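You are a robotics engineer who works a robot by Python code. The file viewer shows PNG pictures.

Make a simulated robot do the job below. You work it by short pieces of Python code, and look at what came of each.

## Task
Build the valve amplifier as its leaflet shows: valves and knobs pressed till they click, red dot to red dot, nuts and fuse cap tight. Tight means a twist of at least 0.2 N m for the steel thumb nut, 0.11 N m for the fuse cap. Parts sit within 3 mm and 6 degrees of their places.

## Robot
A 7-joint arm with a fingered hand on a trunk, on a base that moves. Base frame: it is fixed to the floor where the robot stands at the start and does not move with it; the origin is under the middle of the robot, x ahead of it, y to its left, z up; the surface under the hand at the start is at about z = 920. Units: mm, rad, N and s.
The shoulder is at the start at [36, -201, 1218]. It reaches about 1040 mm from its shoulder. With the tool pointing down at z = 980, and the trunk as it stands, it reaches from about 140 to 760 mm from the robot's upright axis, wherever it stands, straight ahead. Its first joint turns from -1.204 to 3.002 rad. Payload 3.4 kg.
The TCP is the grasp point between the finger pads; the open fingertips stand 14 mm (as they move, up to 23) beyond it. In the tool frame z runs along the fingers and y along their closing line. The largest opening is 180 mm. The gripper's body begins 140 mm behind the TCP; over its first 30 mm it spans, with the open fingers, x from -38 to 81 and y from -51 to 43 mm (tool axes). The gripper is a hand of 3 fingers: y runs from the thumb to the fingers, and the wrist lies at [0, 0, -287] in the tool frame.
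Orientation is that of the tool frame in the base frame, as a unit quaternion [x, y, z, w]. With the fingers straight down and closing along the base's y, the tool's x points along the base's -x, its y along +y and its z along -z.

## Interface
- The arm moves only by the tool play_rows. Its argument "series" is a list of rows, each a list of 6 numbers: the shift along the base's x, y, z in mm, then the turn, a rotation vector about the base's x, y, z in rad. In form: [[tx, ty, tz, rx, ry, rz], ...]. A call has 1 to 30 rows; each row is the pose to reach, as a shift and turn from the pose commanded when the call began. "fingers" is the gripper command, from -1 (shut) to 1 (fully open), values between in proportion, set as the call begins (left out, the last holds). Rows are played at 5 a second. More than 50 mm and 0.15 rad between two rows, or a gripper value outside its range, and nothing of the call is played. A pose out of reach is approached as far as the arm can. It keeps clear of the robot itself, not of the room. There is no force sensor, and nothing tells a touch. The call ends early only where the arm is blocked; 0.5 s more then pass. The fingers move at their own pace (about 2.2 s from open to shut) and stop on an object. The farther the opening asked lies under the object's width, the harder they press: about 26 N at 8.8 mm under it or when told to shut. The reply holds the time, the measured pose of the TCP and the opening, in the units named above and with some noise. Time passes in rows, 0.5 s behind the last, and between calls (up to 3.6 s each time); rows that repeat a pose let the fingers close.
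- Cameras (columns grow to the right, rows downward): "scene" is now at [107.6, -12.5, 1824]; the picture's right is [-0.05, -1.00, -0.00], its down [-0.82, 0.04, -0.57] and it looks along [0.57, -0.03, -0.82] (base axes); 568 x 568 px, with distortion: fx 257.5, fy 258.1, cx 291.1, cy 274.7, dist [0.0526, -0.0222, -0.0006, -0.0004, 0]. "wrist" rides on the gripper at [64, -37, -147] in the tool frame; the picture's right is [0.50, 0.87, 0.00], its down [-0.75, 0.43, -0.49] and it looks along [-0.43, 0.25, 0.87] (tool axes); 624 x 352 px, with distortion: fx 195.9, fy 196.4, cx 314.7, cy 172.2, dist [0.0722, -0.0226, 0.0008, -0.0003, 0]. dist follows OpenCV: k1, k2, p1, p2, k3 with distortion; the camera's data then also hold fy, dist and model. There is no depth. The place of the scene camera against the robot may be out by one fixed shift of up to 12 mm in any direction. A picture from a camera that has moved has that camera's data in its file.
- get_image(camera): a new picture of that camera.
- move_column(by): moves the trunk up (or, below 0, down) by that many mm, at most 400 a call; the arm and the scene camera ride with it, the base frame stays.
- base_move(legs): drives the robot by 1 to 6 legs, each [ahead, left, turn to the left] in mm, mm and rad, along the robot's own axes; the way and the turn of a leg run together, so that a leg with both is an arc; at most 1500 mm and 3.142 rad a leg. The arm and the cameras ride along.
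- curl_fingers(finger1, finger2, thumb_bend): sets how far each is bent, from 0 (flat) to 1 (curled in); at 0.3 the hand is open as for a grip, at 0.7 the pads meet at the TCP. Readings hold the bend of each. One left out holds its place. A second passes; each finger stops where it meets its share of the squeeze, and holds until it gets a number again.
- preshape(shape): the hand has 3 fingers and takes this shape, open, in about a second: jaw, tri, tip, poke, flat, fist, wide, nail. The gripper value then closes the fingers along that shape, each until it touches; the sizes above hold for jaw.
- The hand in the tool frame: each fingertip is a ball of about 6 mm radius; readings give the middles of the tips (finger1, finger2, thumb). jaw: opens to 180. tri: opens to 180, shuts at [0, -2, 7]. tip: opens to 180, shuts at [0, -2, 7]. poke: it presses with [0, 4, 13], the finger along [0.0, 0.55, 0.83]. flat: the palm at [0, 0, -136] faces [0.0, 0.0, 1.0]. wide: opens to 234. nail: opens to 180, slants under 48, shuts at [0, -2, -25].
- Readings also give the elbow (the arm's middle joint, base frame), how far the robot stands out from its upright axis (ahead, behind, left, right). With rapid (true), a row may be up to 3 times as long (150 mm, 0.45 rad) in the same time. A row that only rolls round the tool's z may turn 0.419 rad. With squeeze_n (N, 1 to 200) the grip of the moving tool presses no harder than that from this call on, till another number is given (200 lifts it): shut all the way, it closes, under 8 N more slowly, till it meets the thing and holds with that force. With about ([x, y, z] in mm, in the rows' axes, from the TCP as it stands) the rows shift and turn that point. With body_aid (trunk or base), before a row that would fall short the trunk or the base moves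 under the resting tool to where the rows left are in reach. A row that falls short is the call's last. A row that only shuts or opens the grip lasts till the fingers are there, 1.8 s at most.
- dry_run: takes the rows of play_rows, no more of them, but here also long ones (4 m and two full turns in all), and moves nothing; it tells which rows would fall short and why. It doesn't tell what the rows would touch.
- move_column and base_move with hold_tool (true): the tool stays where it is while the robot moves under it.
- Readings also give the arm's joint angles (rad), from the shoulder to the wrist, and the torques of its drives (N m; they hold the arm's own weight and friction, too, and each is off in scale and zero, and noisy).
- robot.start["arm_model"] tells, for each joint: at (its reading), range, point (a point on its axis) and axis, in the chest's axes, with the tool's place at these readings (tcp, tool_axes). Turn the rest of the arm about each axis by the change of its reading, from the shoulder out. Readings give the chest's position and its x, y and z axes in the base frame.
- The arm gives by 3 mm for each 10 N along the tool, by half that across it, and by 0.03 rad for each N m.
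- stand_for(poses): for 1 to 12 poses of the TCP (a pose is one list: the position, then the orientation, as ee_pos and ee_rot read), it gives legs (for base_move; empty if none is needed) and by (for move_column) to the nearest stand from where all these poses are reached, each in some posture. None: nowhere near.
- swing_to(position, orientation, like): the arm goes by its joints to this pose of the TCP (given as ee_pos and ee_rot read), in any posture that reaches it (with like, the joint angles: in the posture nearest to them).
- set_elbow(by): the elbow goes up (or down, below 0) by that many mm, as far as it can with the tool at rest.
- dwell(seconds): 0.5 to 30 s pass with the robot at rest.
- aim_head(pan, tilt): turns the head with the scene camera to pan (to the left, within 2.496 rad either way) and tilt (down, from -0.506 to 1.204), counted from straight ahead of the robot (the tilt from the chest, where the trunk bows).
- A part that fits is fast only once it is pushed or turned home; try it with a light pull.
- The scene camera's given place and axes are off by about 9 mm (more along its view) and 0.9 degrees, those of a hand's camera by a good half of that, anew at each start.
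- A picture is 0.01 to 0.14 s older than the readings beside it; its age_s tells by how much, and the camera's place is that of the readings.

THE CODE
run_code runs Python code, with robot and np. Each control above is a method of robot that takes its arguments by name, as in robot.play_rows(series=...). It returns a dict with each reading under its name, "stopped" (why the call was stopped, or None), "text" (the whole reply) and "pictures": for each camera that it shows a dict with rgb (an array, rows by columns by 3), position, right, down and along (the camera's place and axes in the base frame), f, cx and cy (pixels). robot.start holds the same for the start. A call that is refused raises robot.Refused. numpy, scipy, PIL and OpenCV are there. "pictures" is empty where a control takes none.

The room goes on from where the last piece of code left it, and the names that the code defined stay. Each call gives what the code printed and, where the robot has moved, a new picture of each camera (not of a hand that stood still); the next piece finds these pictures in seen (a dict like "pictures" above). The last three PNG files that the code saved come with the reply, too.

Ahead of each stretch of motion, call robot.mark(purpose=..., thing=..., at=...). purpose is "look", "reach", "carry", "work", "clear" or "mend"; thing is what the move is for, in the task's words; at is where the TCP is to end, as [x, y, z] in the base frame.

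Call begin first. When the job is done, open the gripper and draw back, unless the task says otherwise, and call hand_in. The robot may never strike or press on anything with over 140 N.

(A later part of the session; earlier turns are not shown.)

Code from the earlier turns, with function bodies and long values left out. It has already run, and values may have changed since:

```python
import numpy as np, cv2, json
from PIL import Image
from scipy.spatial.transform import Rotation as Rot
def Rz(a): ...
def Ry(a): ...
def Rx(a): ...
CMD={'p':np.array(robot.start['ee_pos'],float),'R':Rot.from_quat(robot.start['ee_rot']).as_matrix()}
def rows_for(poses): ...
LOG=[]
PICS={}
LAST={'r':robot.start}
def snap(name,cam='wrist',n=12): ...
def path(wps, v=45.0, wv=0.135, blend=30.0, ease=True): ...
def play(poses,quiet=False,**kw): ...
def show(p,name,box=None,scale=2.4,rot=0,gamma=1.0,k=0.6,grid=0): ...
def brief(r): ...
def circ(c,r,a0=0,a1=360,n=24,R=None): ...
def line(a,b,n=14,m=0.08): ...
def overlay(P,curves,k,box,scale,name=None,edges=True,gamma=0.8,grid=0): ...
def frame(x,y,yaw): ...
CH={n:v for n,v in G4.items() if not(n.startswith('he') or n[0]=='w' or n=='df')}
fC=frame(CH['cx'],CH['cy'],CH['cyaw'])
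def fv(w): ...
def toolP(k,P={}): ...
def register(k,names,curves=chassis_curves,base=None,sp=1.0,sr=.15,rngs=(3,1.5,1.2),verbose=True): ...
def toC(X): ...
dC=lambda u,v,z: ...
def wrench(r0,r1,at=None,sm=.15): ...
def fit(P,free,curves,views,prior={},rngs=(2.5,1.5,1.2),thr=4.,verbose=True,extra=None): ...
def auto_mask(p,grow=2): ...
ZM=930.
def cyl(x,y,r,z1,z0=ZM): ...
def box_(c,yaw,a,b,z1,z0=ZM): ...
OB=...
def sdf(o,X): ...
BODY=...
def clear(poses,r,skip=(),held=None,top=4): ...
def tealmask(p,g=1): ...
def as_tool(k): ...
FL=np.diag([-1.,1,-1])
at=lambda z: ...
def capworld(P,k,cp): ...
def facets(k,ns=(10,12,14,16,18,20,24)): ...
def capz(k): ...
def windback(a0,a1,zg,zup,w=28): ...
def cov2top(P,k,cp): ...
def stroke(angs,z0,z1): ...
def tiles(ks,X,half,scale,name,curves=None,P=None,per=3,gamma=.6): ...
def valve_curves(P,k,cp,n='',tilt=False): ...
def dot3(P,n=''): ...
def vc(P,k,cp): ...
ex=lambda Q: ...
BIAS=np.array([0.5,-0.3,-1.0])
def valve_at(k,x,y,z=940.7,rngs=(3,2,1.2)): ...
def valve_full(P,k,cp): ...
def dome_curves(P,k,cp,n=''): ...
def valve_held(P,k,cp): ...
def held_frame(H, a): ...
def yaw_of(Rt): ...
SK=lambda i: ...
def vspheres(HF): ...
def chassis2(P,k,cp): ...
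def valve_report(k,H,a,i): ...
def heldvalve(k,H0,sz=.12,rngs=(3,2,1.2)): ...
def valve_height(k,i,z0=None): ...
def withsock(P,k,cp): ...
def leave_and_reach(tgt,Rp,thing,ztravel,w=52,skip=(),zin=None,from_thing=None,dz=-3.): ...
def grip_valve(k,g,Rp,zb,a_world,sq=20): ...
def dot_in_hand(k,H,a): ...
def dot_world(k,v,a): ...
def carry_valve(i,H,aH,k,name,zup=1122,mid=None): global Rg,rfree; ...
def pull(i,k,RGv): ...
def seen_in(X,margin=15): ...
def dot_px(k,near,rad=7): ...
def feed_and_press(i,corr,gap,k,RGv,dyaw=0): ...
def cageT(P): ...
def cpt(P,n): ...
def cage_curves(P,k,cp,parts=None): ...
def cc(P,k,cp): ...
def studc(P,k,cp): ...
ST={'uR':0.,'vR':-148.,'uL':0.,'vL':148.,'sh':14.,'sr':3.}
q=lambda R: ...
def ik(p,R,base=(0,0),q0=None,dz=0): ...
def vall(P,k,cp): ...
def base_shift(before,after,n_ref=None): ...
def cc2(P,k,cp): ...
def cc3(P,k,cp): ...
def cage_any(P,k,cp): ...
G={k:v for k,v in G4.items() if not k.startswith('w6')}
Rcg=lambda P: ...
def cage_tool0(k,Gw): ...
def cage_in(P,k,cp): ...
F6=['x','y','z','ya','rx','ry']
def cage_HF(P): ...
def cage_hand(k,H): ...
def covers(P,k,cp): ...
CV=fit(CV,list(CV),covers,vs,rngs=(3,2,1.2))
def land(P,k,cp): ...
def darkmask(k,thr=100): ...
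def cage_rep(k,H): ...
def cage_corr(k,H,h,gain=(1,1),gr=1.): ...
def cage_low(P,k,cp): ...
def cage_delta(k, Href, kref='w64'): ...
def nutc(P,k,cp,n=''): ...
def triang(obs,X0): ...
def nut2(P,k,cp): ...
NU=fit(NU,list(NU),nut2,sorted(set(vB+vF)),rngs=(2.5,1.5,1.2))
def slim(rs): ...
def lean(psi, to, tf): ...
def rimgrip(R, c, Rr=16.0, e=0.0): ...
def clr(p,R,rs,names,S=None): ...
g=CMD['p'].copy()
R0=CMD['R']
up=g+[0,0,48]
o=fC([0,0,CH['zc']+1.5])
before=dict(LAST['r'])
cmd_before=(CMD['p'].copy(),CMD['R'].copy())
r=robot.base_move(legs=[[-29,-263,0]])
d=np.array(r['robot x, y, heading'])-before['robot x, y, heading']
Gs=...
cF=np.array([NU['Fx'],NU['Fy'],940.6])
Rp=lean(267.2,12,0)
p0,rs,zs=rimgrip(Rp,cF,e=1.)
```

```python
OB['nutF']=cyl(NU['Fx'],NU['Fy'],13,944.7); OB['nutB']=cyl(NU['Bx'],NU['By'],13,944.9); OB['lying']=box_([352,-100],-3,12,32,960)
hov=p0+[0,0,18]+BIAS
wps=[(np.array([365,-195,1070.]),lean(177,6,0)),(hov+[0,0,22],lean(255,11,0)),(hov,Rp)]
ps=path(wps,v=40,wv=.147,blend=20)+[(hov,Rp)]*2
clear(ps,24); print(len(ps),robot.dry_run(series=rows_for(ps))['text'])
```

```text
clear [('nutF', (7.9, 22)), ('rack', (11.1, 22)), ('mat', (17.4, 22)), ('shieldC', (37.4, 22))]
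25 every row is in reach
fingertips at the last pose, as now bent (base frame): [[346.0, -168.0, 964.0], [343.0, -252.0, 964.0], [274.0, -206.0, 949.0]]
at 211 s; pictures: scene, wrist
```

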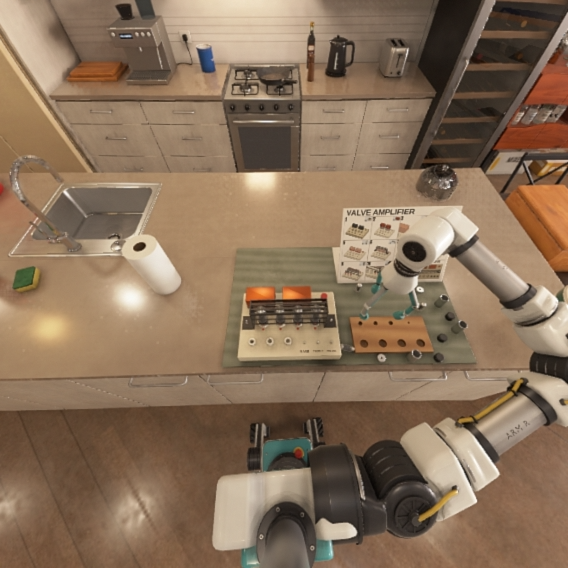

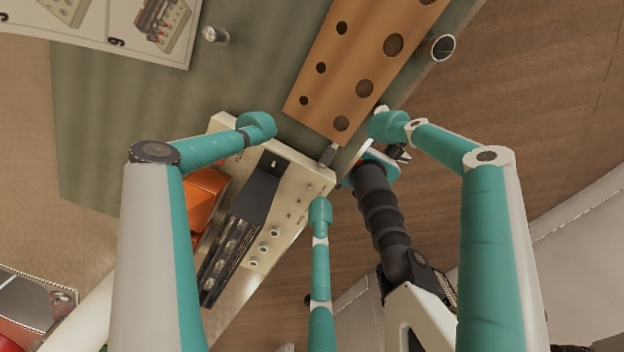

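```python
robot.mark(purpose='reach',thing='thumb nut',at=p0.tolist())
r=play(ps,fingers=fv(33)); auto_mask(snap('w71',n=20)); PICS['w71']['mask']=tealmask(PICS['w71'],2)
register('w71',['cR','h1','h2','h3','H1','H2','rB','rL','rF','rR'],curves=chassis2,sp=1.,sr=.12,rngs=(3,2,1.2)); print({n:(len(v),round(float(np.mean(v)),2)) for (kk,n),v in fit.R.items()})
N1=fit({**NU,'x':NU['Fx'],'y':NU['Fy'],'z':944.6,'hn':10.},['x','y','z','hn'],nutc,['w71'],{'z':(944.6,.4)},rngs=(3,2,1.2)); print(toolP('w71')[0],toolP('w71')[0]-CMD['p'])
overlay(N1,nutc,'w71',(270,110,370,200),10,'a.png',gamma=.7);
```

```text
t 217.3 stop None tcp [ 320.5  -206.71  965.51] dp [0.35 2.25 0.32] drot [-0.03  0.02 -0.42] w 31.7 bend [0.63, 0.63, 0.63]
   tips [[19.7, 10.7, 6.8], [-19.7, 10.6, 7.4], [0.7, -23.4, 6.3]] q [1.958, 1.684, -1.77, 2.388, -1.648, 1.545, -2.379] tau [6.23, -5.68, 8.1, -0.54, 0.64, -0.32, -0.08] roll [5.411, -0.524]
n 125 mad px 0.21 w71_0=-0.89(0.09) w71_1=-0.49(0.09) w71_2=0.75(0.14) w71_3=0.00(0.04) w71_4=0.05(0.06) w71_5=0.04(0.04)
{'cR': (10, -0.14), 'h1': (8, -0.24), 'h2': (14, -0.09), 'h3': (14, -0.03), 'H1': (15, -0.17), 'H2': (20, -0.13), 'rF': (8, 0.05), 'rB': (16, -0.05), 'rL': (12, 0.29), 'rR': (8, 0.08)}
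n 55 mad px 0.24 x=321.93(0.18) y=-209.10(0.16) z=944.67(0.35) hn=9.84(0.49)
[ 319.62 -207.2   966.26] [-0.54  1.76  1.07]
at 217 s; pictures: scene, wrist, a.png
```

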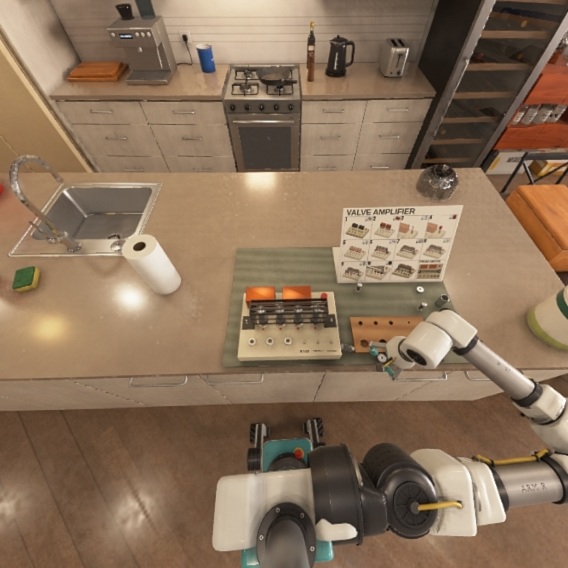

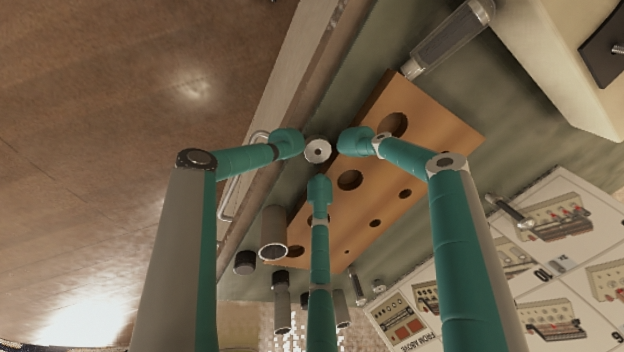

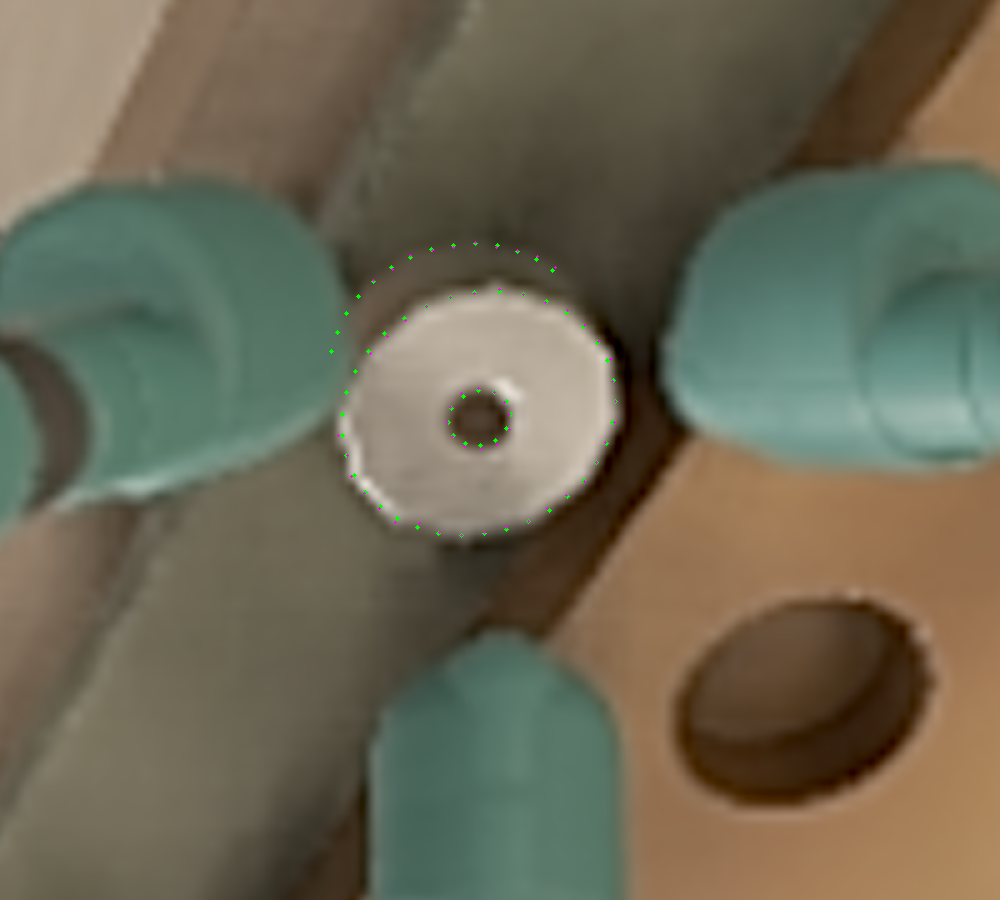

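```python
g=CMD['p']+[0,-1.3,-18.3]
r=play([(g+[0,0,9],Rp),(g+[0,0,2],Rp),(g,Rp),(g,Rp)]); auto_mask(snap('w72',n=16)); PICS['w72']['mask']=tealmask(PICS['w72'],2)
RGr=['cR','h1','h2','h3','H1','H2','rB','rL','rF','rR']
register('w72',RGr,curves=chassis2,sp=1.,sr=.12,rngs=(3,2,1.2))
N1=fit(N1,['x','y','z'],nutc,['w72'],{'z':(944.6,.3)},rngs=(3,2,1.2)); Pt,Rt=toolP('w72'); print(Pt,Pt-CMD['p'])
def tips_on(k,N):
    Pt,Rt=toolP(k); X=Pt+np.array(PICS[k]['read']['fingertips'])@Rt.T; d=X-[N['x'],N['y'],N['z']]; print('tips radius',np.hypot(d[:,0],d[:,1]),'below top',-d[:,2])
tips_on('w72',N1)
```

```text
t 218.7 stop None tcp [ 321.26 -209.78  946.47] dp [ 1.11  0.48 -0.42] drot [ 0.02  0.01 -0.32] w 32.0 bend [0.63, 0.63, 0.63]
   tips [[20.0, 10.4, 6.6], [-19.7, 10.6, 7.4], [0.7, -23.4, 6.3]] q [1.92, 1.689, -1.798, 2.388, -1.693, 1.497, -2.382] tau [6.47, -5.06, 8.46, -0.15, 0.64, -0.42, -0.07] roll [5.411, -0.524]
n 113 mad px 0.24 w72_0=0.17(0.10) w72_1=0.73(0.10) w72_2=-0.27(0.13) w72_3=-0.40(0.04) w72_4=-0.04(0.06) w72_5=-0.09(0.05)
n 59 mad px 0.37 x=322.46(0.14) y=-209.01(0.14) z=944.39(0.26)
[ 321.43 -209.06  946.2 ] [ 1.28  1.21 -0.69]
tips radius [22.48 22.63 22.6 ] below top [2.6  3.08 9.25]
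at 219 s; pictures: scene, wrist
```

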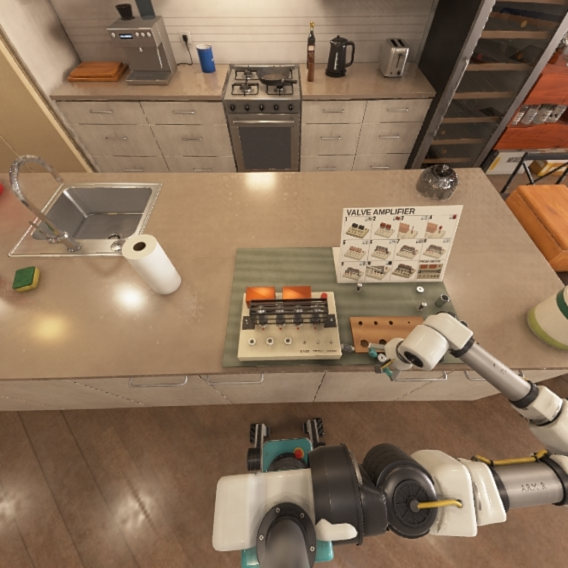

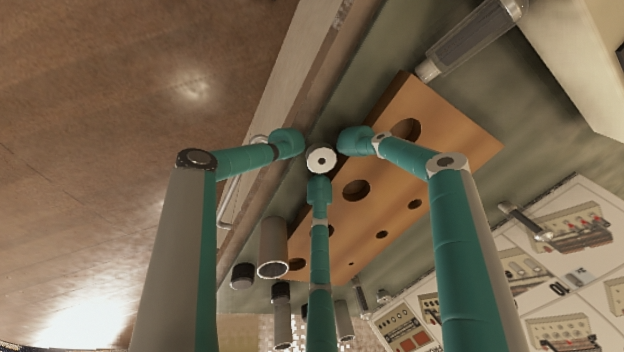

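```python
g=CMD['p']+[-.3,0,0.3]
r=play([(g,Rp)]*5,fingers=-1,squeeze_n=20)
auto_mask(snap('w73',n=16))
def nut_hand(k,H0,sz=.3,st=3.):
    return fit(H0,['x','y','z','rx','ry'],lambda P,k,cp:{n:v for n,v in nutc(P,k,cp).items() if n!='bot'},[as_tool(k)],{'z':(H0['z'],sz),'rx':(H0['rx'],st),'ry':(H0['ry'],st)},rngs=(3,2,1.2))
def to_hand(k,o,R,base):
    Pt,Rt=toolP(k); A=FL@Rt.T; q=A@(np.array(o)-Pt); ax=A@R[:,2]; return {**base,'x':q[0],'y':q[1],'z':q[2],'rx':float(-np.degrees(np.arcsin(ax[1]))),'ry':float(np.degrees(np.arctan2(ax[0],ax[2])))}
PICS['w73']['mask']=tealmask(PICS['w73'],2); register('w73',RGr,curves=chassis2,sp=1.,sr=.12,rngs=(3,2,1.2))
H0=to_hand('w73',[N1['x'],N1['y'],944.6],np.eye(3),{'Rn':12.86,'Rh':2.93,'hn':10.}); print(H0)
HN=nut_hand('w73',H0); overlay(HN,nutc,'w73T',(290,125,350,190),14,'a.png',gamma=.8);
```

```text
t 220.4 stop None tcp [ 320.05 -209.6   947.77] dp [0.2  0.66 0.58] drot [-0.07 -0.07 -0.4 ] w 21.8 bend [0.66, 0.66, 0.65]
   tips [[13.8, 9.7, 7.5], [-12.0, 9.0, 7.2], [-0.5, -15.1, 5.9]] q [1.922, 1.695, -1.794, 2.389, -1.691, 1.501, -2.384] tau [6.58, -5.78, 8.14, 0.04, 0.72, -0.27, -0.05] roll [5.411, -0.524]
n 120 mad px 0.30 w73_0=0.33(0.10) w73_1=0.36(0.10) w73_2=-1.30(0.14) w73_3=-0.25(0.04) w73_4=-0.03(0.06) w73_5=-0.06(0.05)
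{'Rn': 12.86, 'Rh': 2.93, 'hn': 10.0, 'x': np.float64(-0.36617080706566363), 'y': np.float64(1.6193387412801905), 'z': np.float64(-2.2601642437108707), 'rx': -12.122536434995764, 'ry': 0.32412357733572505}
n 32 mad px 0.26 x=0.06(0.16) y=1.20(0.12) z=-2.13(0.29) rx=-9.06(1.07) ry=-2.48(1.28)
at 220 s; pictures: scene, wrist, a.png
```

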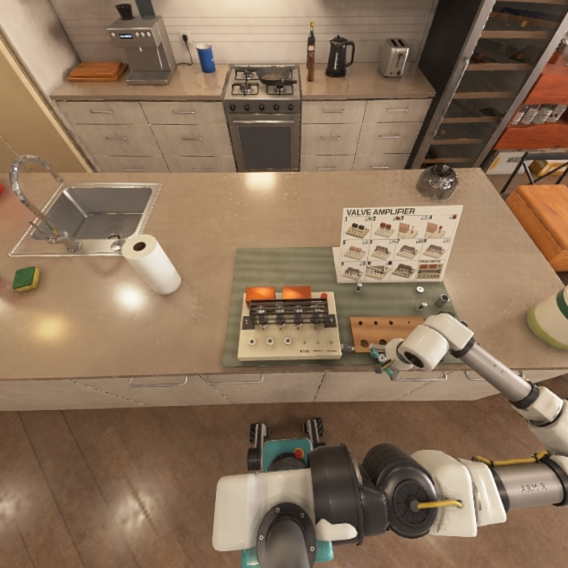

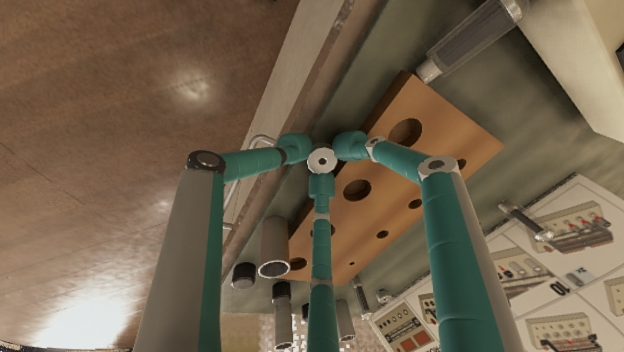

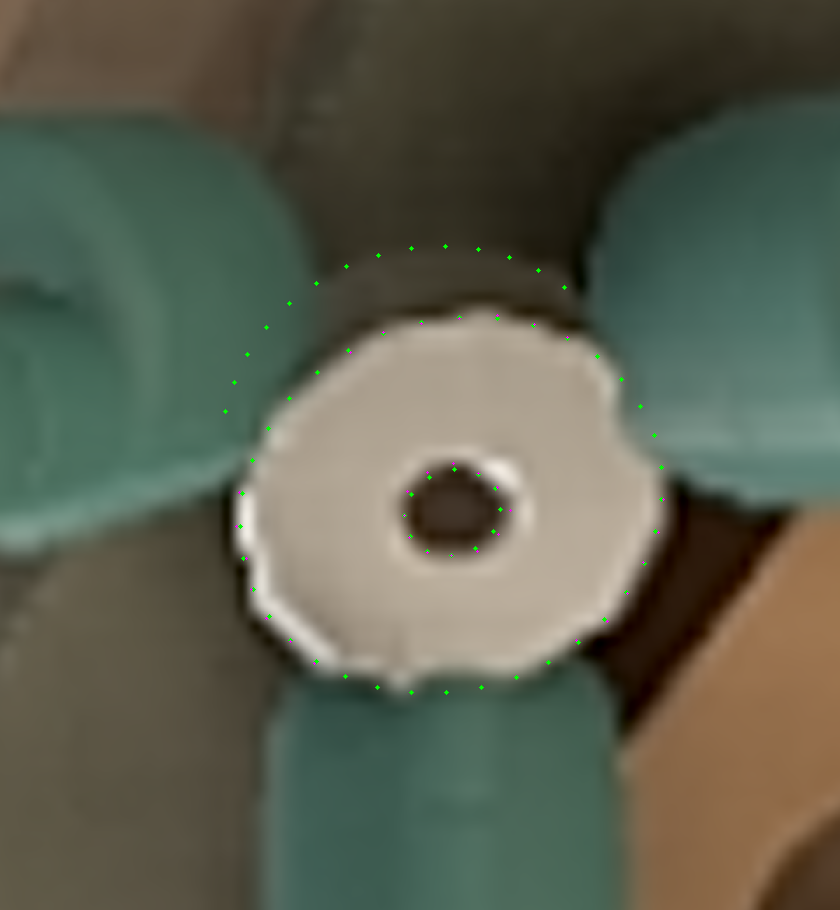

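```python
def part_HF(H): return FL@np.array([H['x'],H['y'],H['z']]),FL@(Ry(H['ry'])@Rx(H['rx']))
HNu={**HN,'rx':-11.5,'ry':-.3}; HFn=part_HF(HNu)
def nut_tool(top,psi,HFn):
    # tool pose that holds the nut upright with its top centre at top and the hand turned to psi
    R=Rz(psi)@HFn[1].T; return np.array(top)-R@HFn[0],R
Pg,Rg=nut_tool(fC([0,148,1016.]),177.2+5,HFn); print(Pg,yaw_of(Rg),Rg[:,2])
OB.pop('nutF'); OB['studL']=cyl(*fC([0,148,0])[:2],3,997.5); OB['studR']=cyl(*fC([0,-148,0])[:2],3,997.5)
for j,v in enumerate((-48,-93,-138)): OB['shaft%d'%j]=cyl(*fC([-72,v,0])[:2],3,998)
g=CMD['p'].copy(); hov=Pg+BIAS
wps=[(g+[0,0,25],Rp),(np.array([325,-150,1030.]),lean(255,12,0)),(fC([-118,120,1045]),lean(205,12,0)),(fC([-70,205,1040]),lean(190,12,0)),(hov+dC(0,38,12),Rg),(hov+dC(0,4,1),Rg)]
ps=[(g+[0,0,6],Rp)]; keep=dict(CMD); CMD['p']=ps[0][0]; ps+=path(wps,v=42,wv=.145,blend=25)+[(hov,Rg)]*3; CMD.update(keep)
held=np.array([(*(HFn[0]+HFn[1]@[0,0,-7]),14.)])
def clear2(poses,rs,skip=(),held=None,top=5,S=None):
    S=np.r_[slim([rs]*3 if np.isscalar(rs) else rs),BODY] if S is None else S
    if held is not None: S=np.r_[S,held]
    best={}; prev=(CMD['p'],CMD['R'])
    for i,(p,R) in enumerate(poses):
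        for t in (.25,.5,.75,1):
            pp=prev[0]+(np.array(p)-prev[0])*t; RR=Rot.from_rotvec(Rot.from_matrix(R@prev[1].T).as_rotvec()*t).as_matrix()@prev[1]; X=S[:,:3]@RR.T+pp
            for n,o in OB.items():
                if n in skip: continue
                d=float((sdf(o,X)-S[:,3]).min())
                if d<best.get(n,(1e9,))[0]: best[n]=(round(d,1),i)
        prev=(np.array(p,float),R)
    out=sorted(best.items(),key=lambda x:x[1][0])[:top]; print('clear',out); return out[0][1][0]
clear2(ps,16.5,skip=('mat',),top=8); print(len(ps),robot.dry_run(series=rows_for(ps))['text'])
```

```text
[ 463.47  244.66 1017.85] -177.7401890948161 [ 0.01 -0.2  -0.98]
clear [('cage', (3.6, 21)), ('rack', (4.6, 0)), ('cover1', (8.3, 21)), ('studL', (10.0, 21)), ('cagefeet', (17.2, 19)), ('chassis', (20.7, 19)), ('shieldC', (35.8, 0)), ('shaft2', (36.6, 6))]
22 every row is in reach
fingertips at the last pose, as now bent (base frame): [[477.0, 235.0, 1012.0], [450.0, 234.0, 1012.0], [462.0, 258.0, 1009.0]]
at 220 s; pictures: scene, wrist
```

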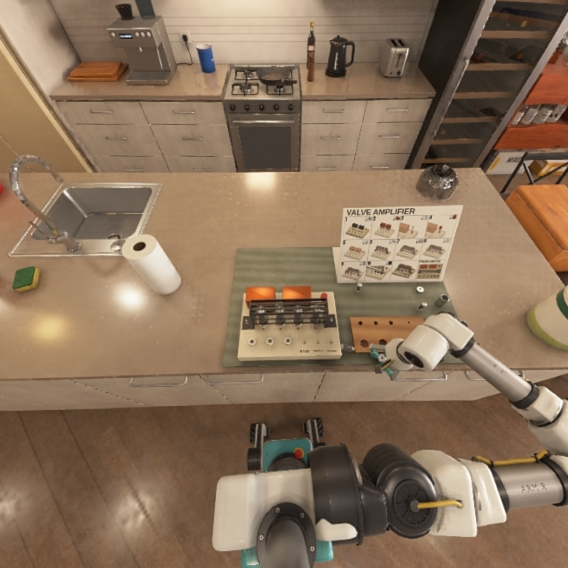

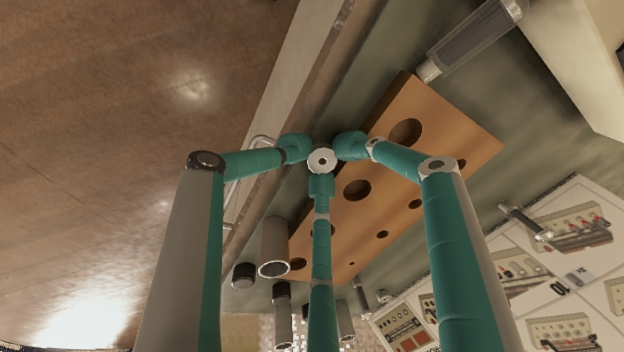

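```python
hv=hov+dC(0,12,1)
wps=wps[:4]+[(hov+dC(0,45,10),Rg),(hv+dC(0,3,0),Rg)]
ps=[(g+[0,0,6],Rp)]; keep=dict(CMD); CMD['p']=ps[0][0]; ps+=path(wps,v=42,wv=.145,blend=25)+[(hv,Rg)]*3; CMD.update(keep)
clear2(ps,16.5,skip=('mat',),top=4)
robot.mark(purpose='carry',thing='thumb nut',at=(Pg-[0,0,15]).tolist())
rfree=play(ps); auto_mask(snap('w74',n=20)); show(PICS['w74'],'a.png',(160,40,480,260),4,gamma=.7,grid=20);
```

```text
clear [('rack', (4.6, 0)), ('cover1', (8.5, 20)), ('studL', (12.2, 20)), ('cage', (14.3, 18))]
t 224.9 stop None tcp [ 466.5   257.39 1020.45] dp [1.94 1.05 2.6 ] drot [-0.04  0.2   0.1 ] w 22.8 bend [0.66, 0.67, 0.65]
   tips [[14.3, 6.6, 6.6], [-13.3, 7.1, 6.2], [-0.3, -15.7, 6.0]] q [1.998, -0.023, -1.876, 1.321, -1.192, 1.571, -0.361] tau [23.41, 2.44, 9.08, -3.33, 0.76, 0.1, -0.07] roll [3.665, -2.618]
at 225 s; pictures: scene, wrist, a.png
```

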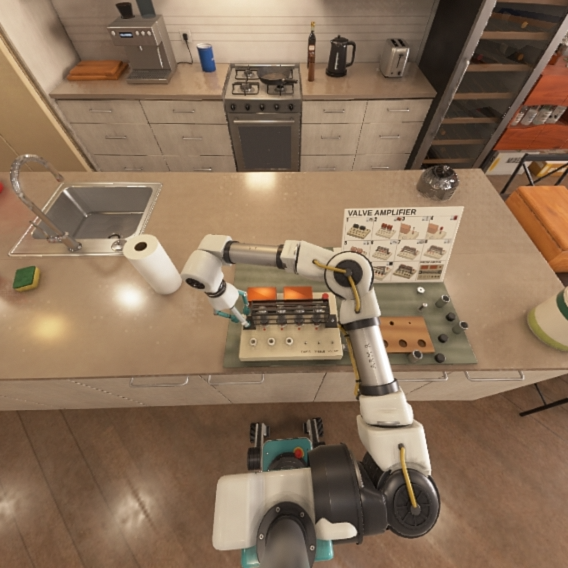

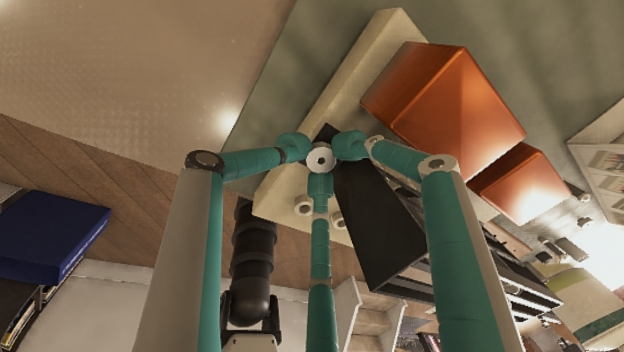

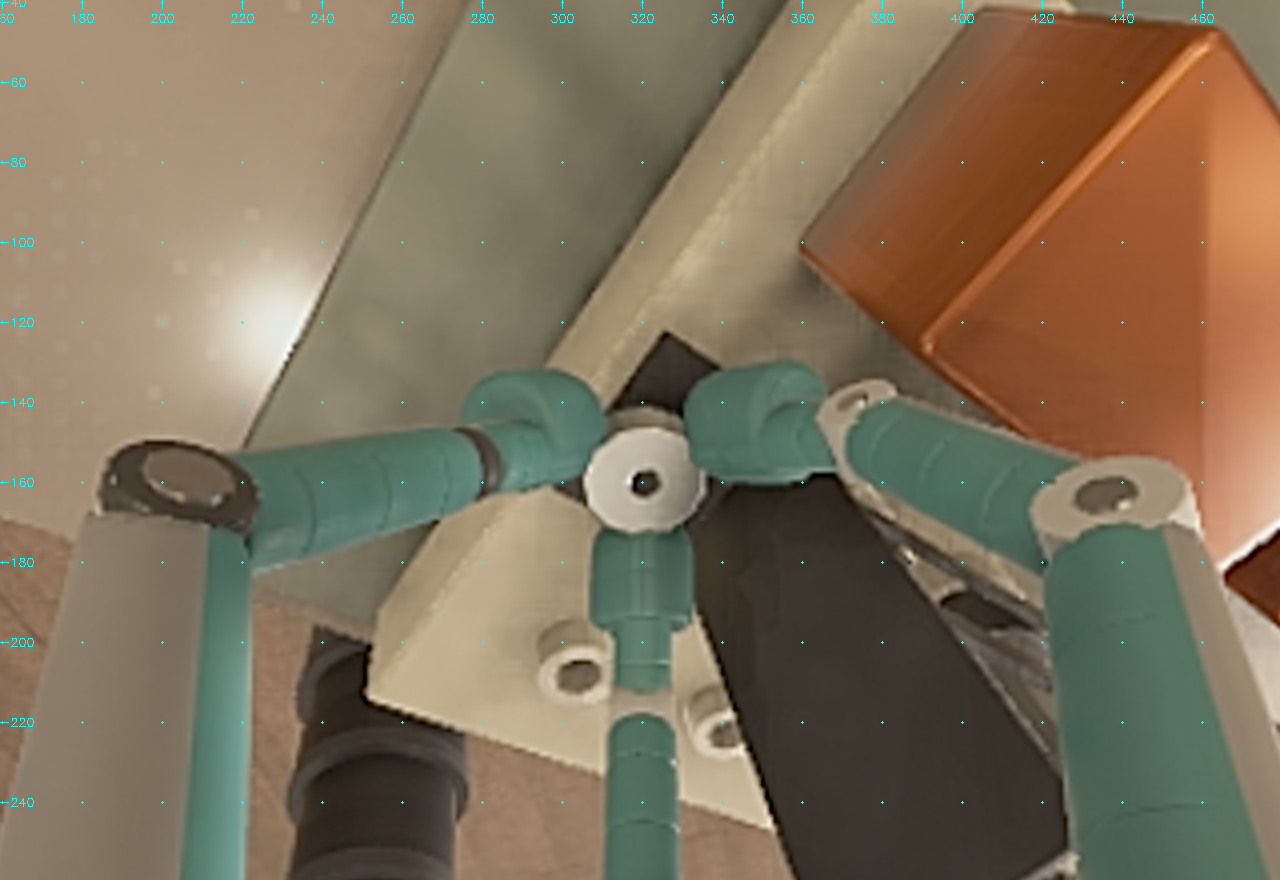

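```python
def land2(P,k,cp):
    d=land(P,k,cp); c=toC(cp)
    for i in '12':
        o=fC([CV['u'+i],CV['v'+i],0]); f=frame(o[0],o[1],CH['cyaw']+CV['y'+i]); a,b=27.2,50.4; z=CH['zc']; q=Rz(-CH['cyaw'])@(cp-o); opt={'thr':3,'w':.6}
        if q[0]<-a: d['m%sF'%i]=(f(line([-a,-b+3,z],[-a,b-3,z],14)),opt)
        if q[1]>b: d['m%sL'%i]=(f(line([-a+3,b,z],[a-3,b,z],8)),opt)
        if q[1]<-b: d['m%sR'%i]=(f(line([-a+3,-b,z],[a-3,-b,z],8)),opt)
    for n in('cL','cR'): d[n]=(fC(line([CH['uF'],CH['v'+n[1]],CH['zc']],[CH['uB'],CH['v'+n[1]],CH['zc']],30)),{'thr':1.5,'w':.5})
    d['bL']=(fC(line([CH['uF'],CH['vL'],ZM],[CH['uB'],CH['vL'],ZM],24)),{'w':.7}); d['bR']=(fC(line([CH['uF'],CH['vR'],ZM],[CH['uB'],CH['vR'],ZM],24)),{'w':.7})
    return d
print(ZM,{k:round(CH[k],2) for k in('uF','uB','vL','vR')})
RGL=['cF','cL','cB','bL','th1','th2','to1','k1','m1']
register('w74',RGL,curves=land2,sp=1.,sr=.12,rngs=(3,2,1.2)); print({n:(len(v),round(float(np.mean(v)),2)) for (kk,n),v in fit.R.items()})
overlay(register.P,lambda P,k,cp:{**register.cf(P,k,cp),**studc({**ST,'sh':17,'only':'L'},k,cp)},'w74',(240,0,540,260),4.5,'a.png',gamma=.7)
def nut_hand(k,H0,sz=.25,st=3.,bot=True):
    def cv(P,k,cp):
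        d=nutc(P,k,cp); R=Ry(P['ry'])@Rx(P['rx']); t=np.array([P['x'],P['y'],P['z']]); v=R.T@(cp-t); az=np.degrees(np.arctan2(v[1],v[0]))
        d['bot']=(circ(t-R[:,2]*P['hn'],P['Rn'],az-28,az+32,10,R),{'thr':1.5}); 
        if not bot: d.pop('bot')
        return d
    nut_hand.cv=cv
    return fit(H0,['x','y','z','rx','ry'],cv,[as_tool(k)],{'z':(H0['z'],sz),'rx':(H0['rx'],st),'ry':(H0['ry'],st)},rngs=(2.5,1.5,1.2))
Ha=nut_hand('w73',{**HNu,'z':-2.3}); Hb=nut_hand('w74',{**HNu,'z':-2.3})
Image.fromarray(np.hstack([overlay(Ha,nut_hand.cv,'w73T',(298,130,344,180),14,gamma=.6),overlay(Hb,nut_hand.cv,'w74T',(298,130,344,180),14,gamma=.6)])).save('b.png')
```

```text
930.0 {'uF': -118.56, 'uB': 118.0, 'vL': 168.9, 'vR': -169.01}
n 103 mad px 0.36 w74_0=-0.10(0.09) w74_1=-0.46(0.11) w74_2=-0.43(0.13) w74_3=-0.02(0.08) w74_4=-0.12(0.05) w74_5=-0.21(0.05)
{'th1': (12, 0.01), 'th2': (11, 0.0), 'cF': (9, -0.01), 'cL': (21, 0.21), 'cB': (3, 0.31), 'to1': (6, 0.02), 'k1B': (12, -0.06), 'k1F': (3, 0.71), 'k1R': (7, 0.38), 'm1L': (8, -0.94), 'bL': (11, 0.11)}
n 38 mad px 0.19 x=0.15(0.12) y=1.26(0.10) z=-2.25(0.24) rx=-8.84(1.06) ry=-3.07(1.10)
n 42 mad px 0.17 x=-0.07(0.12) y=0.28(0.10) z=-2.34(0.24) rx=-6.05(1.09) ry=0.22(0.96)
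at 225 s; pictures: a.png, b.png
```

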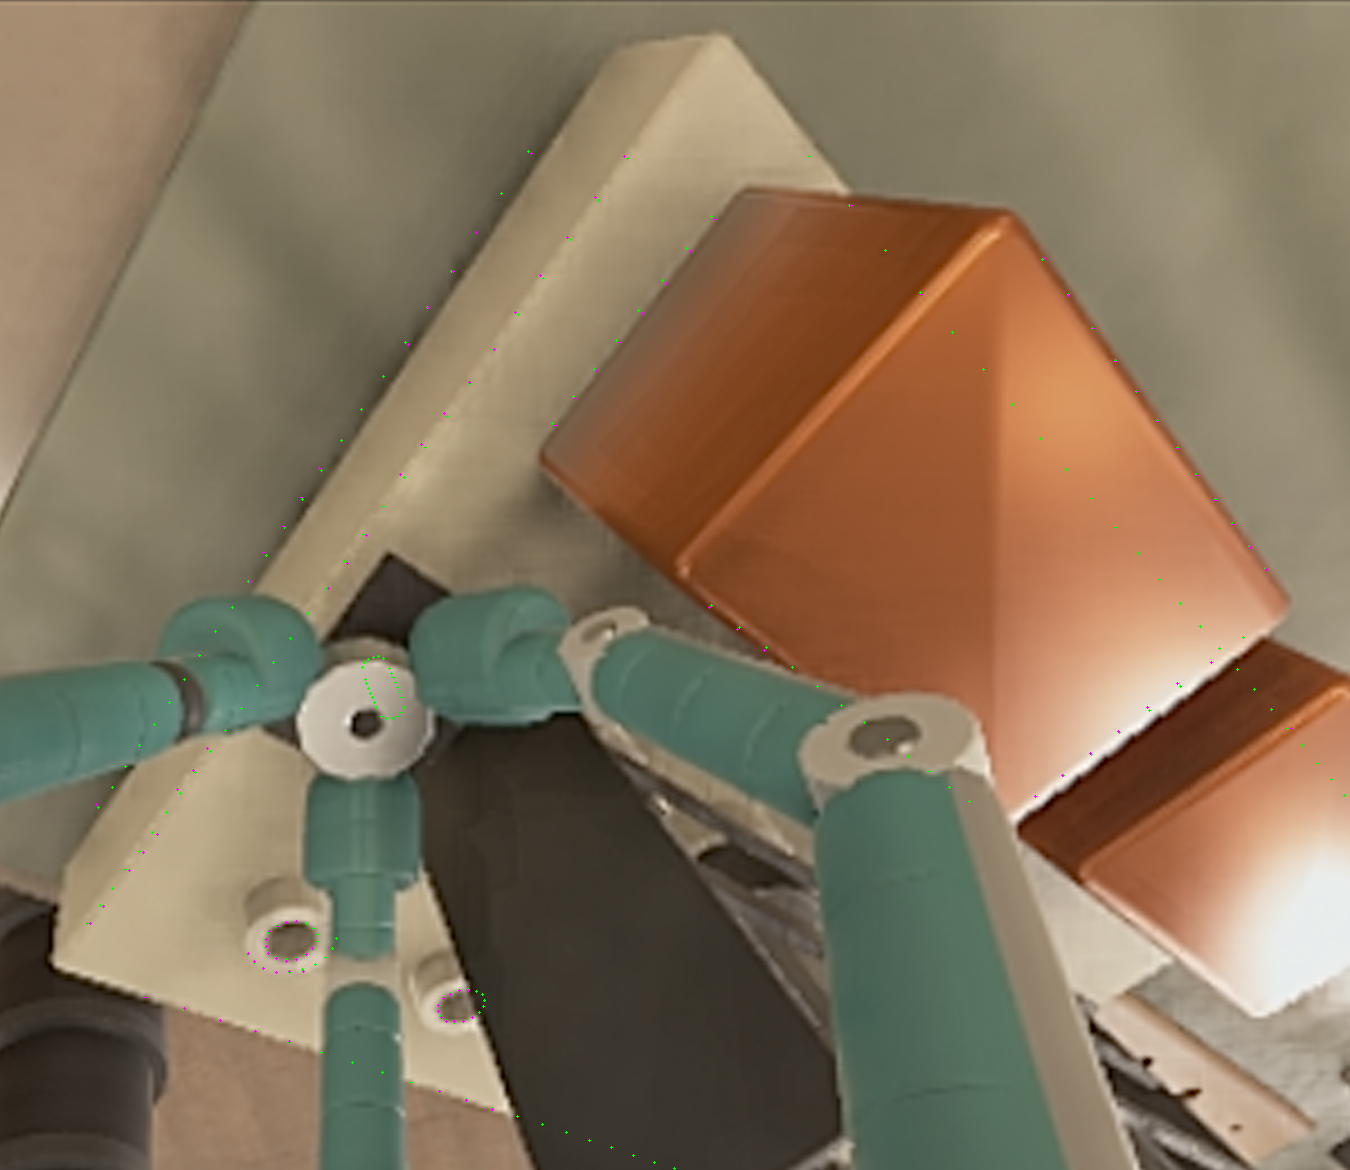

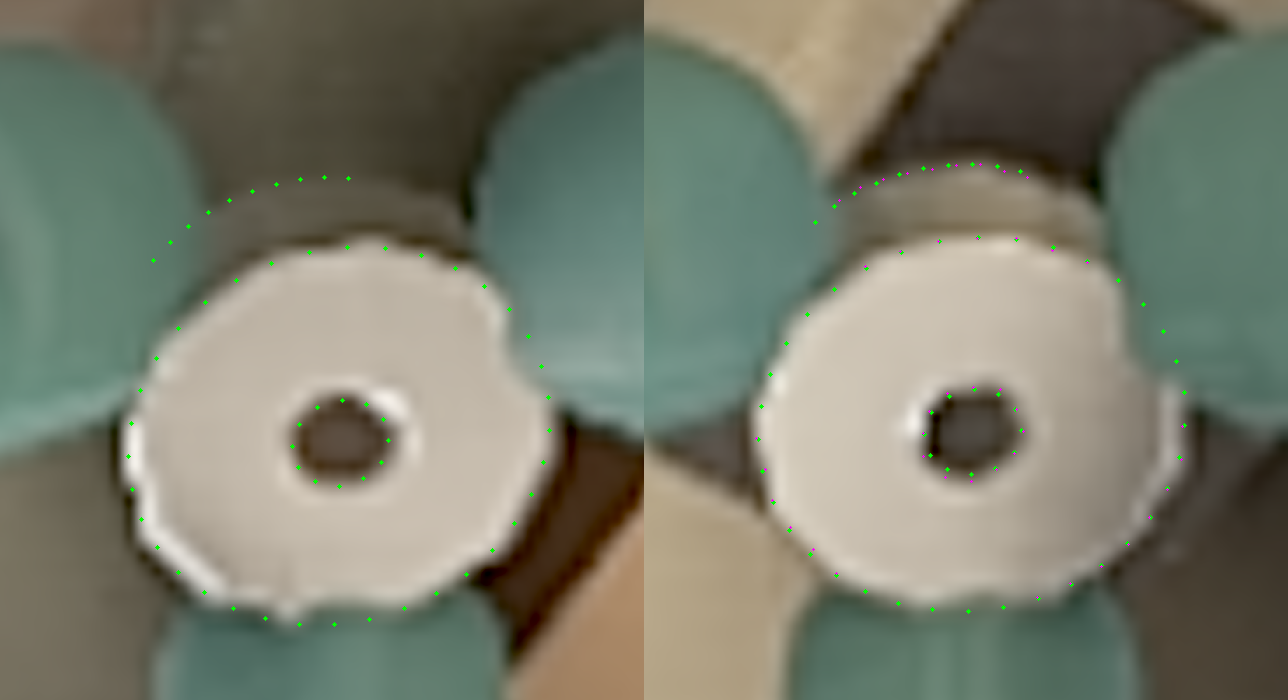

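```python
RGL=['cF','cL','cB','th1','th2','to1','k1B','k1F']
register('w74',RGL,curves=land2,sp=1.,sr=.12,rngs=(2,1.5,1.2)); print({n:(len(v),round(float(np.mean(v)),2)) for (kk,n),v in fit.R.items()})
HN={**Hb,'rx':-8.,'ry':1.}
def nut_rep(k,H,sv):
    HF=part_HF(H); Pt,Rt=toolP(k); t=Pt+Rt@HF[0]; ax=(Rt@HF[1])[:,2]; b=t-14.5*ax
    print(k,'top',toC(t)-[0,sv*148,0],'bottom',toC(b)-[0,sv*148,0],'lean',np.degrees(toC(ax+[CH['cx'],CH['cy'],0])[:2]),'true-cmd',Pt-PICS[k]['cmd'][0]); return t,b,ax
nut_rep('w74',HN,1)
Gs=fit({**G,'x':CH['cx'],'y':CH['cy'],'z':981.5,'ya':CH['cyaw'],'rx':0.,'ry':0.},['x','y','z'],lambda P,k,cp:{n:v for n,v in cage_curves(P,k,cp).items() if n in('fsLf','fsLb','foL','vLf','teL')},['w74'],{'z':(981.5,1.)},rngs=(2.5,1.5,1.2)); print(toC([Gs['x'],Gs['y'],Gs['z']]))
overlay(Gs,lambda P,k,cp:{n:v for n,v in cage_curves(P,k,cp).items() if n in('fsLf','fsLb','foL','vLf','vLb','teL')},'w74',(280,110,440,300),6,'a.png',gamma=.55);
```

```text
n 80 mad px 0.31 w74_0=0.08(0.09) w74_1=-0.90(0.13) w74_2=-0.62(0.15) w74_3=0.09(0.08) w74_4=0.02(0.07) w74_5=-0.24(0.05)
{'th1': (13, 0.07), 'th2': (11, 0.08), 'cF': (9, 0.04), 'cL': (24, 0.41), 'cB': (3, 0.08), 'to1': (6, 0.16), 'k1B': (12, -0.02), 'k1F': (2, 0.29)}
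w74 top [   2.58   12.84 1017.59] bottom [   2.92   12.   1003.12] lean [-1.37  3.33] true-cmd [2.02 0.15 1.98]
n 28 mad px 0.10 x=455.45(0.13) y=94.97(0.16) z=981.06(0.11)
[ -0.72  -0.3  981.06]
at 225 s; pictures: a.png
```

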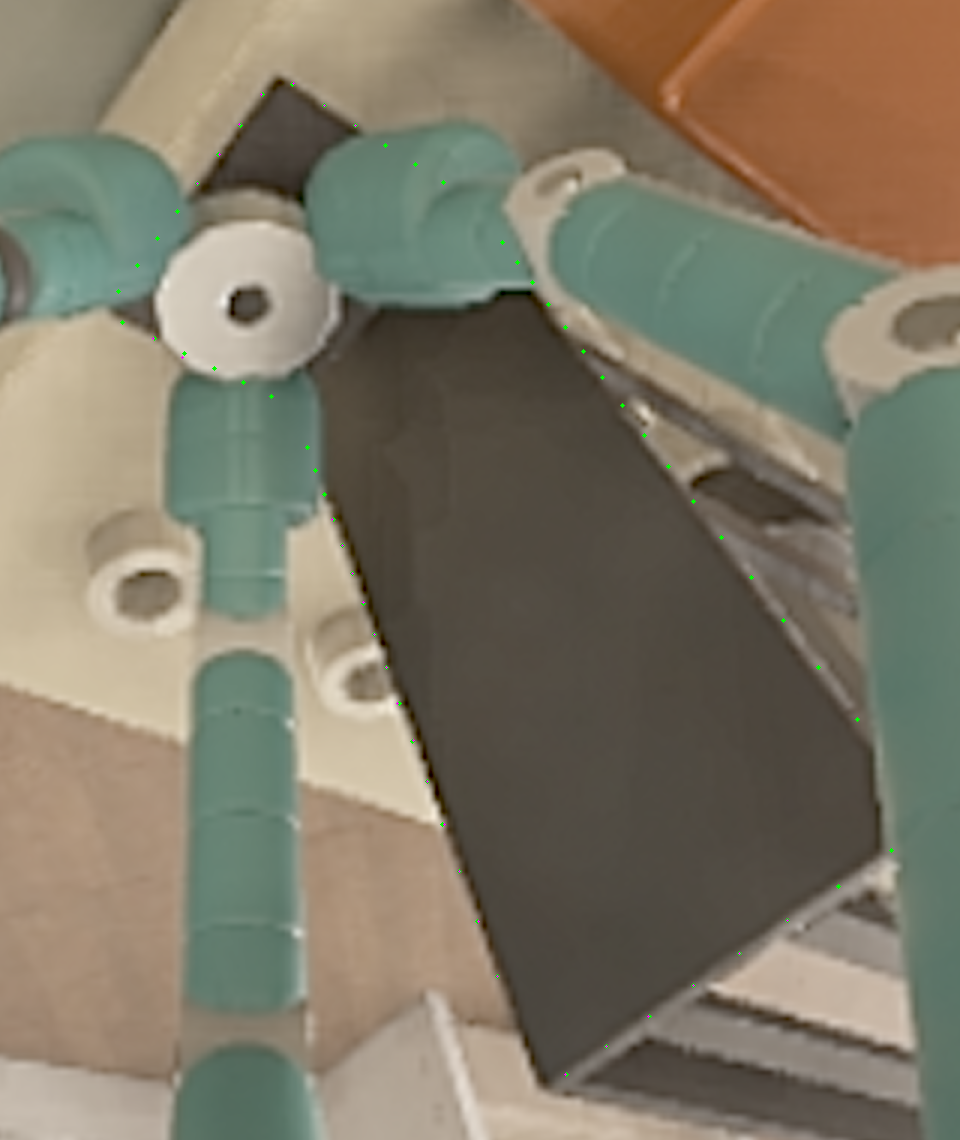

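```python
def nut_corr(k,H,sv,zb,gl=.4,gain=1.):
    t,b,ax=nut_rep(k,H,sv); Pt,Rt=toolP(k); dR=Rot.from_rotvec(np.cross(ax,[0,0,1])*gl).as_matrix(); m=(t+3*b)/4
    d=(fC([0,sv*148,0])-m)*[gain,gain,0]+[0,0,zb-b[2]]; return CMD['p']+(dR@(Pt-m)-(Pt-m))+d,dR@CMD['R']
p,Rg=nut_corr('w74',HN,1,1000.3,gain=.95); g=CMD['p'].copy(); ps=[((g+p)/2+[0,0,1],Rg),(p,Rg),(p,Rg),(p,Rg)]; print(p-g); clear2(ps,16.,top=3)
rfree=play(ps); auto_mask(snap('w75',n=20)); register('w75',RGL,curves=land2,sp=1.,sr=.12,rngs=(2.5,1.5,1.2))
Hb=nut_hand('w75',HN); HN={**Hb,'rx':-8.,'ry':1.}; nut_rep('w75',HN,1)
def cage_end(k,N):
    q=fit(Gs,['x','y','z'],lambda P,k,cp:{n:v for n,v in cage_curves(P,k,cp).items() if n in('fs%sf'%N,'fs%sb'%N,'fo'+N,'v%s%s'%(N,'f' if N=='L' else 'b'),'te'+N)},[k],{'z':(981.2,.3)},rngs=(2.5,1.5,1.2),verbose=False); print('cage',toC([q['x'],q['y'],q['z']])); return q
cage_end('w75','L')
overlay(register.P,lambda P,k,cp:studc({**ST,'sh':17,'only':'L'},k,cp),'w75',(285,105,365,190),12,'a.png',gamma=.6);
```

```text
w74 top [   2.58   12.84 1017.59] bottom [   2.92   12.   1003.12] lean [-1.37  3.33] true-cmd [2.02 0.15 1.98]
[ -3.15 -11.76  -2.79]
clear [('cage', (4.5, 1)), ('cover1', (9.0, 0)), ('studL', (9.4, 1))]
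t 226.1 stop None tcp [ 462.78  243.18 1016.23] dp [ 1.38 -1.4   1.16] drot [0.27 0.17 0.1 ] w 22.8 bend [0.66, 0.67, 0.65]
   tips [[14.3, 6.6, 6.6], [-13.3, 7.1, 6.2], [-0.3, -15.7, 6.0]] q [1.993, 0.033, -1.869, 1.384, -1.199, 1.545, -0.353] tau [22.82, 1.92, 9.54, -3.33, 0.68, -0.05, -0.12] roll [3.665, -2.618]
n 84 mad px 0.40 w75_0=0.11(0.07) w75_1=0.22(0.11) w75_2=-0.17(0.12) w75_3=0.03(0.08) w75_4=0.17(0.06) w75_5=-0.13(0.05)
n 44 mad px 0.18 x=-0.11(0.12) y=0.12(0.10) z=-2.38(0.23) rx=-4.65(1.08) ry=1.49(0.91)
w75 top [  -0.45   -0.2  1013.73] bottom [ -0.28  -0.64 999.24] lean [-0.68  1.75] true-cmd [ 1.49 -1.18  0.99]
cage [ -0.55  -0.39 980.82]
at 226 s; pictures: scene, wrist, a.png
```

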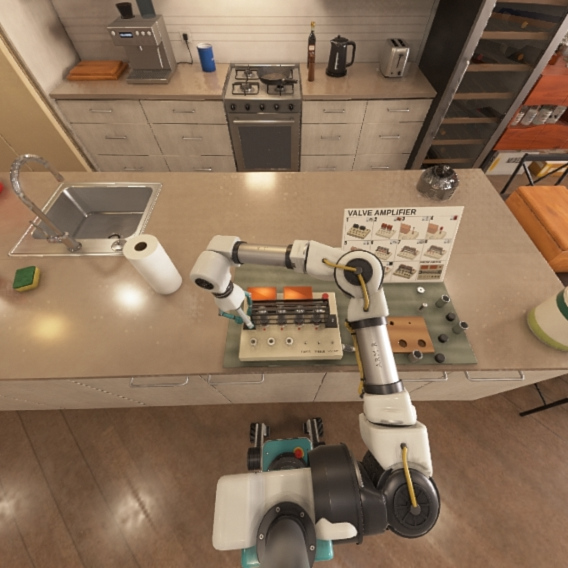

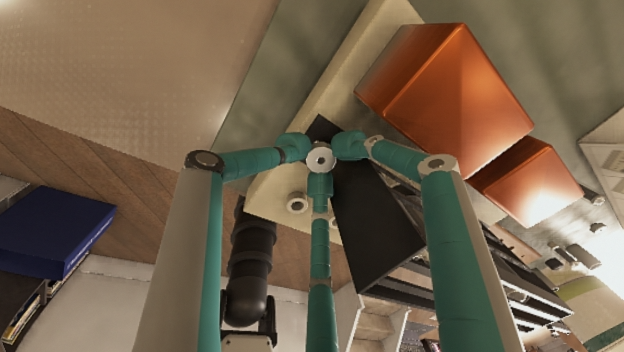

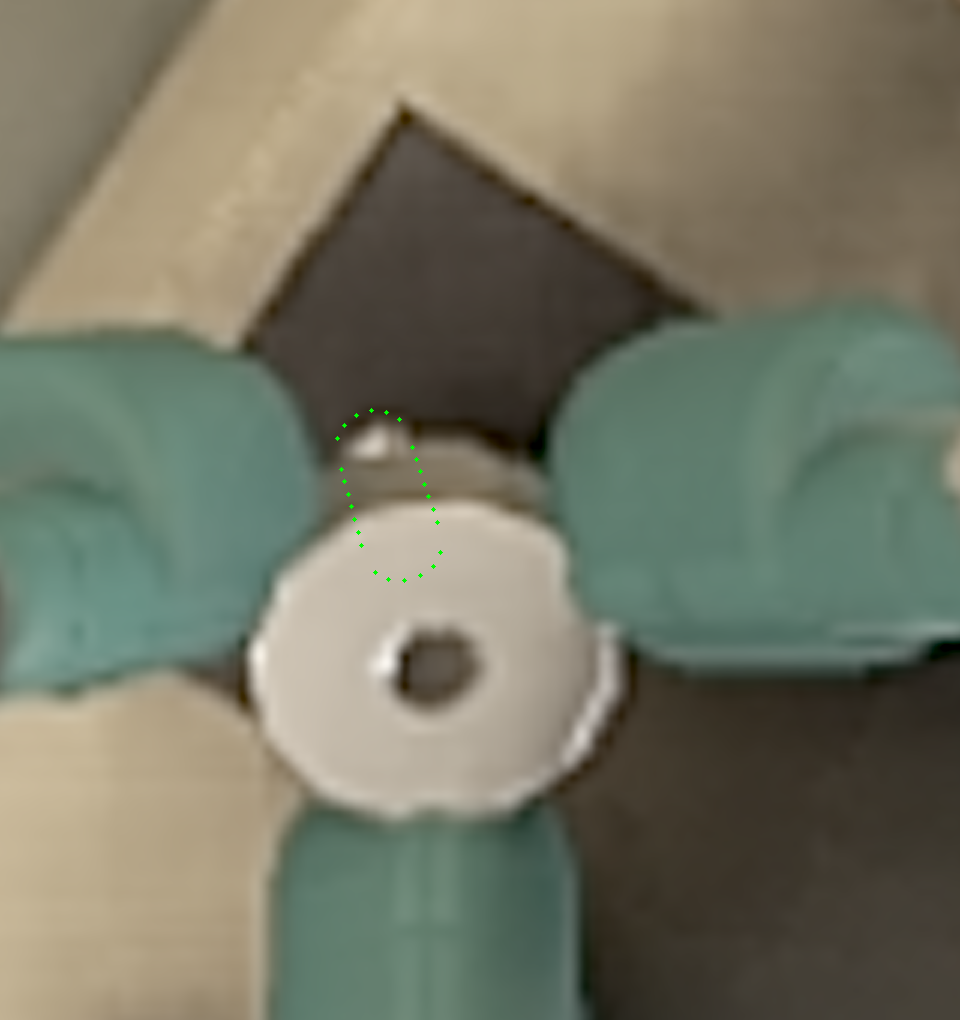

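```python
g=CMD['p']+dC(0.1,.5,0); Rg=CMD['R']; XL=fC([0,148,1000.])
r=play([(g-[0,0,z],Rg) for z in (1.5,3.5,6,8,8)]); print('F',wrench(rfree,r,XL)[0])
auto_mask(snap('w76',n=20)); register('w76',RGL,curves=land2,sp=1.,sr=.12,rngs=(2.5,1.5,1.2))
Hb=nut_hand('w76',HN,sz=.6); nut_rep('w76',Hb,1); cage_end('w76','L')
overlay(register.P,lambda P,k,cp:studc({**ST,'sh':17,'only':'L'},k,cp),'w76',(285,105,365,190),12,'a.png',gamma=.6);
```

```text
t 227.1 stop None tcp [ 462.6   244.97 1009.31] dp [ 1.08 -0.1   2.24] drot [0.09 0.16 0.  ] w 22.8 bend [0.66, 0.66, 0.65]
   tips [[14.3, 6.6, 6.6], [-13.3, 7.1, 6.2], [-0.3, -15.7, 6.0]] q [1.981, 0.03, -1.876, 1.384, -1.208, 1.536, -0.347] tau [22.26, 0.72, 10.22, -3.32, 0.83, -0.9, -0.06] roll [3.665, -2.618]
F [-0.14 -2.77  1.36  0.01  0.03  0.06]
n 80 mad px 0.42 w76_0=0.22(0.07) w76_1=-1.55(0.10) w76_2=-1.14(0.12) w76_3=0.00(0.09) w76_4=0.21(0.06) w76_5=-0.17(0.05)
n 42 mad px 0.17 x=0.07(0.19) y=0.24(0.13) z=-2.48(0.44) rx=-4.41(1.15) ry=0.53(1.02)
w76 top [  -0.69   -0.34 1005.77] bottom [ -0.56  -1.75 991.34] lean [-0.51  5.57] true-cmd [ 1.3  -1.66  1.11]
cage [ -0.56  -0.33 980.76]
at 227 s; pictures: scene, wrist, a.png
```

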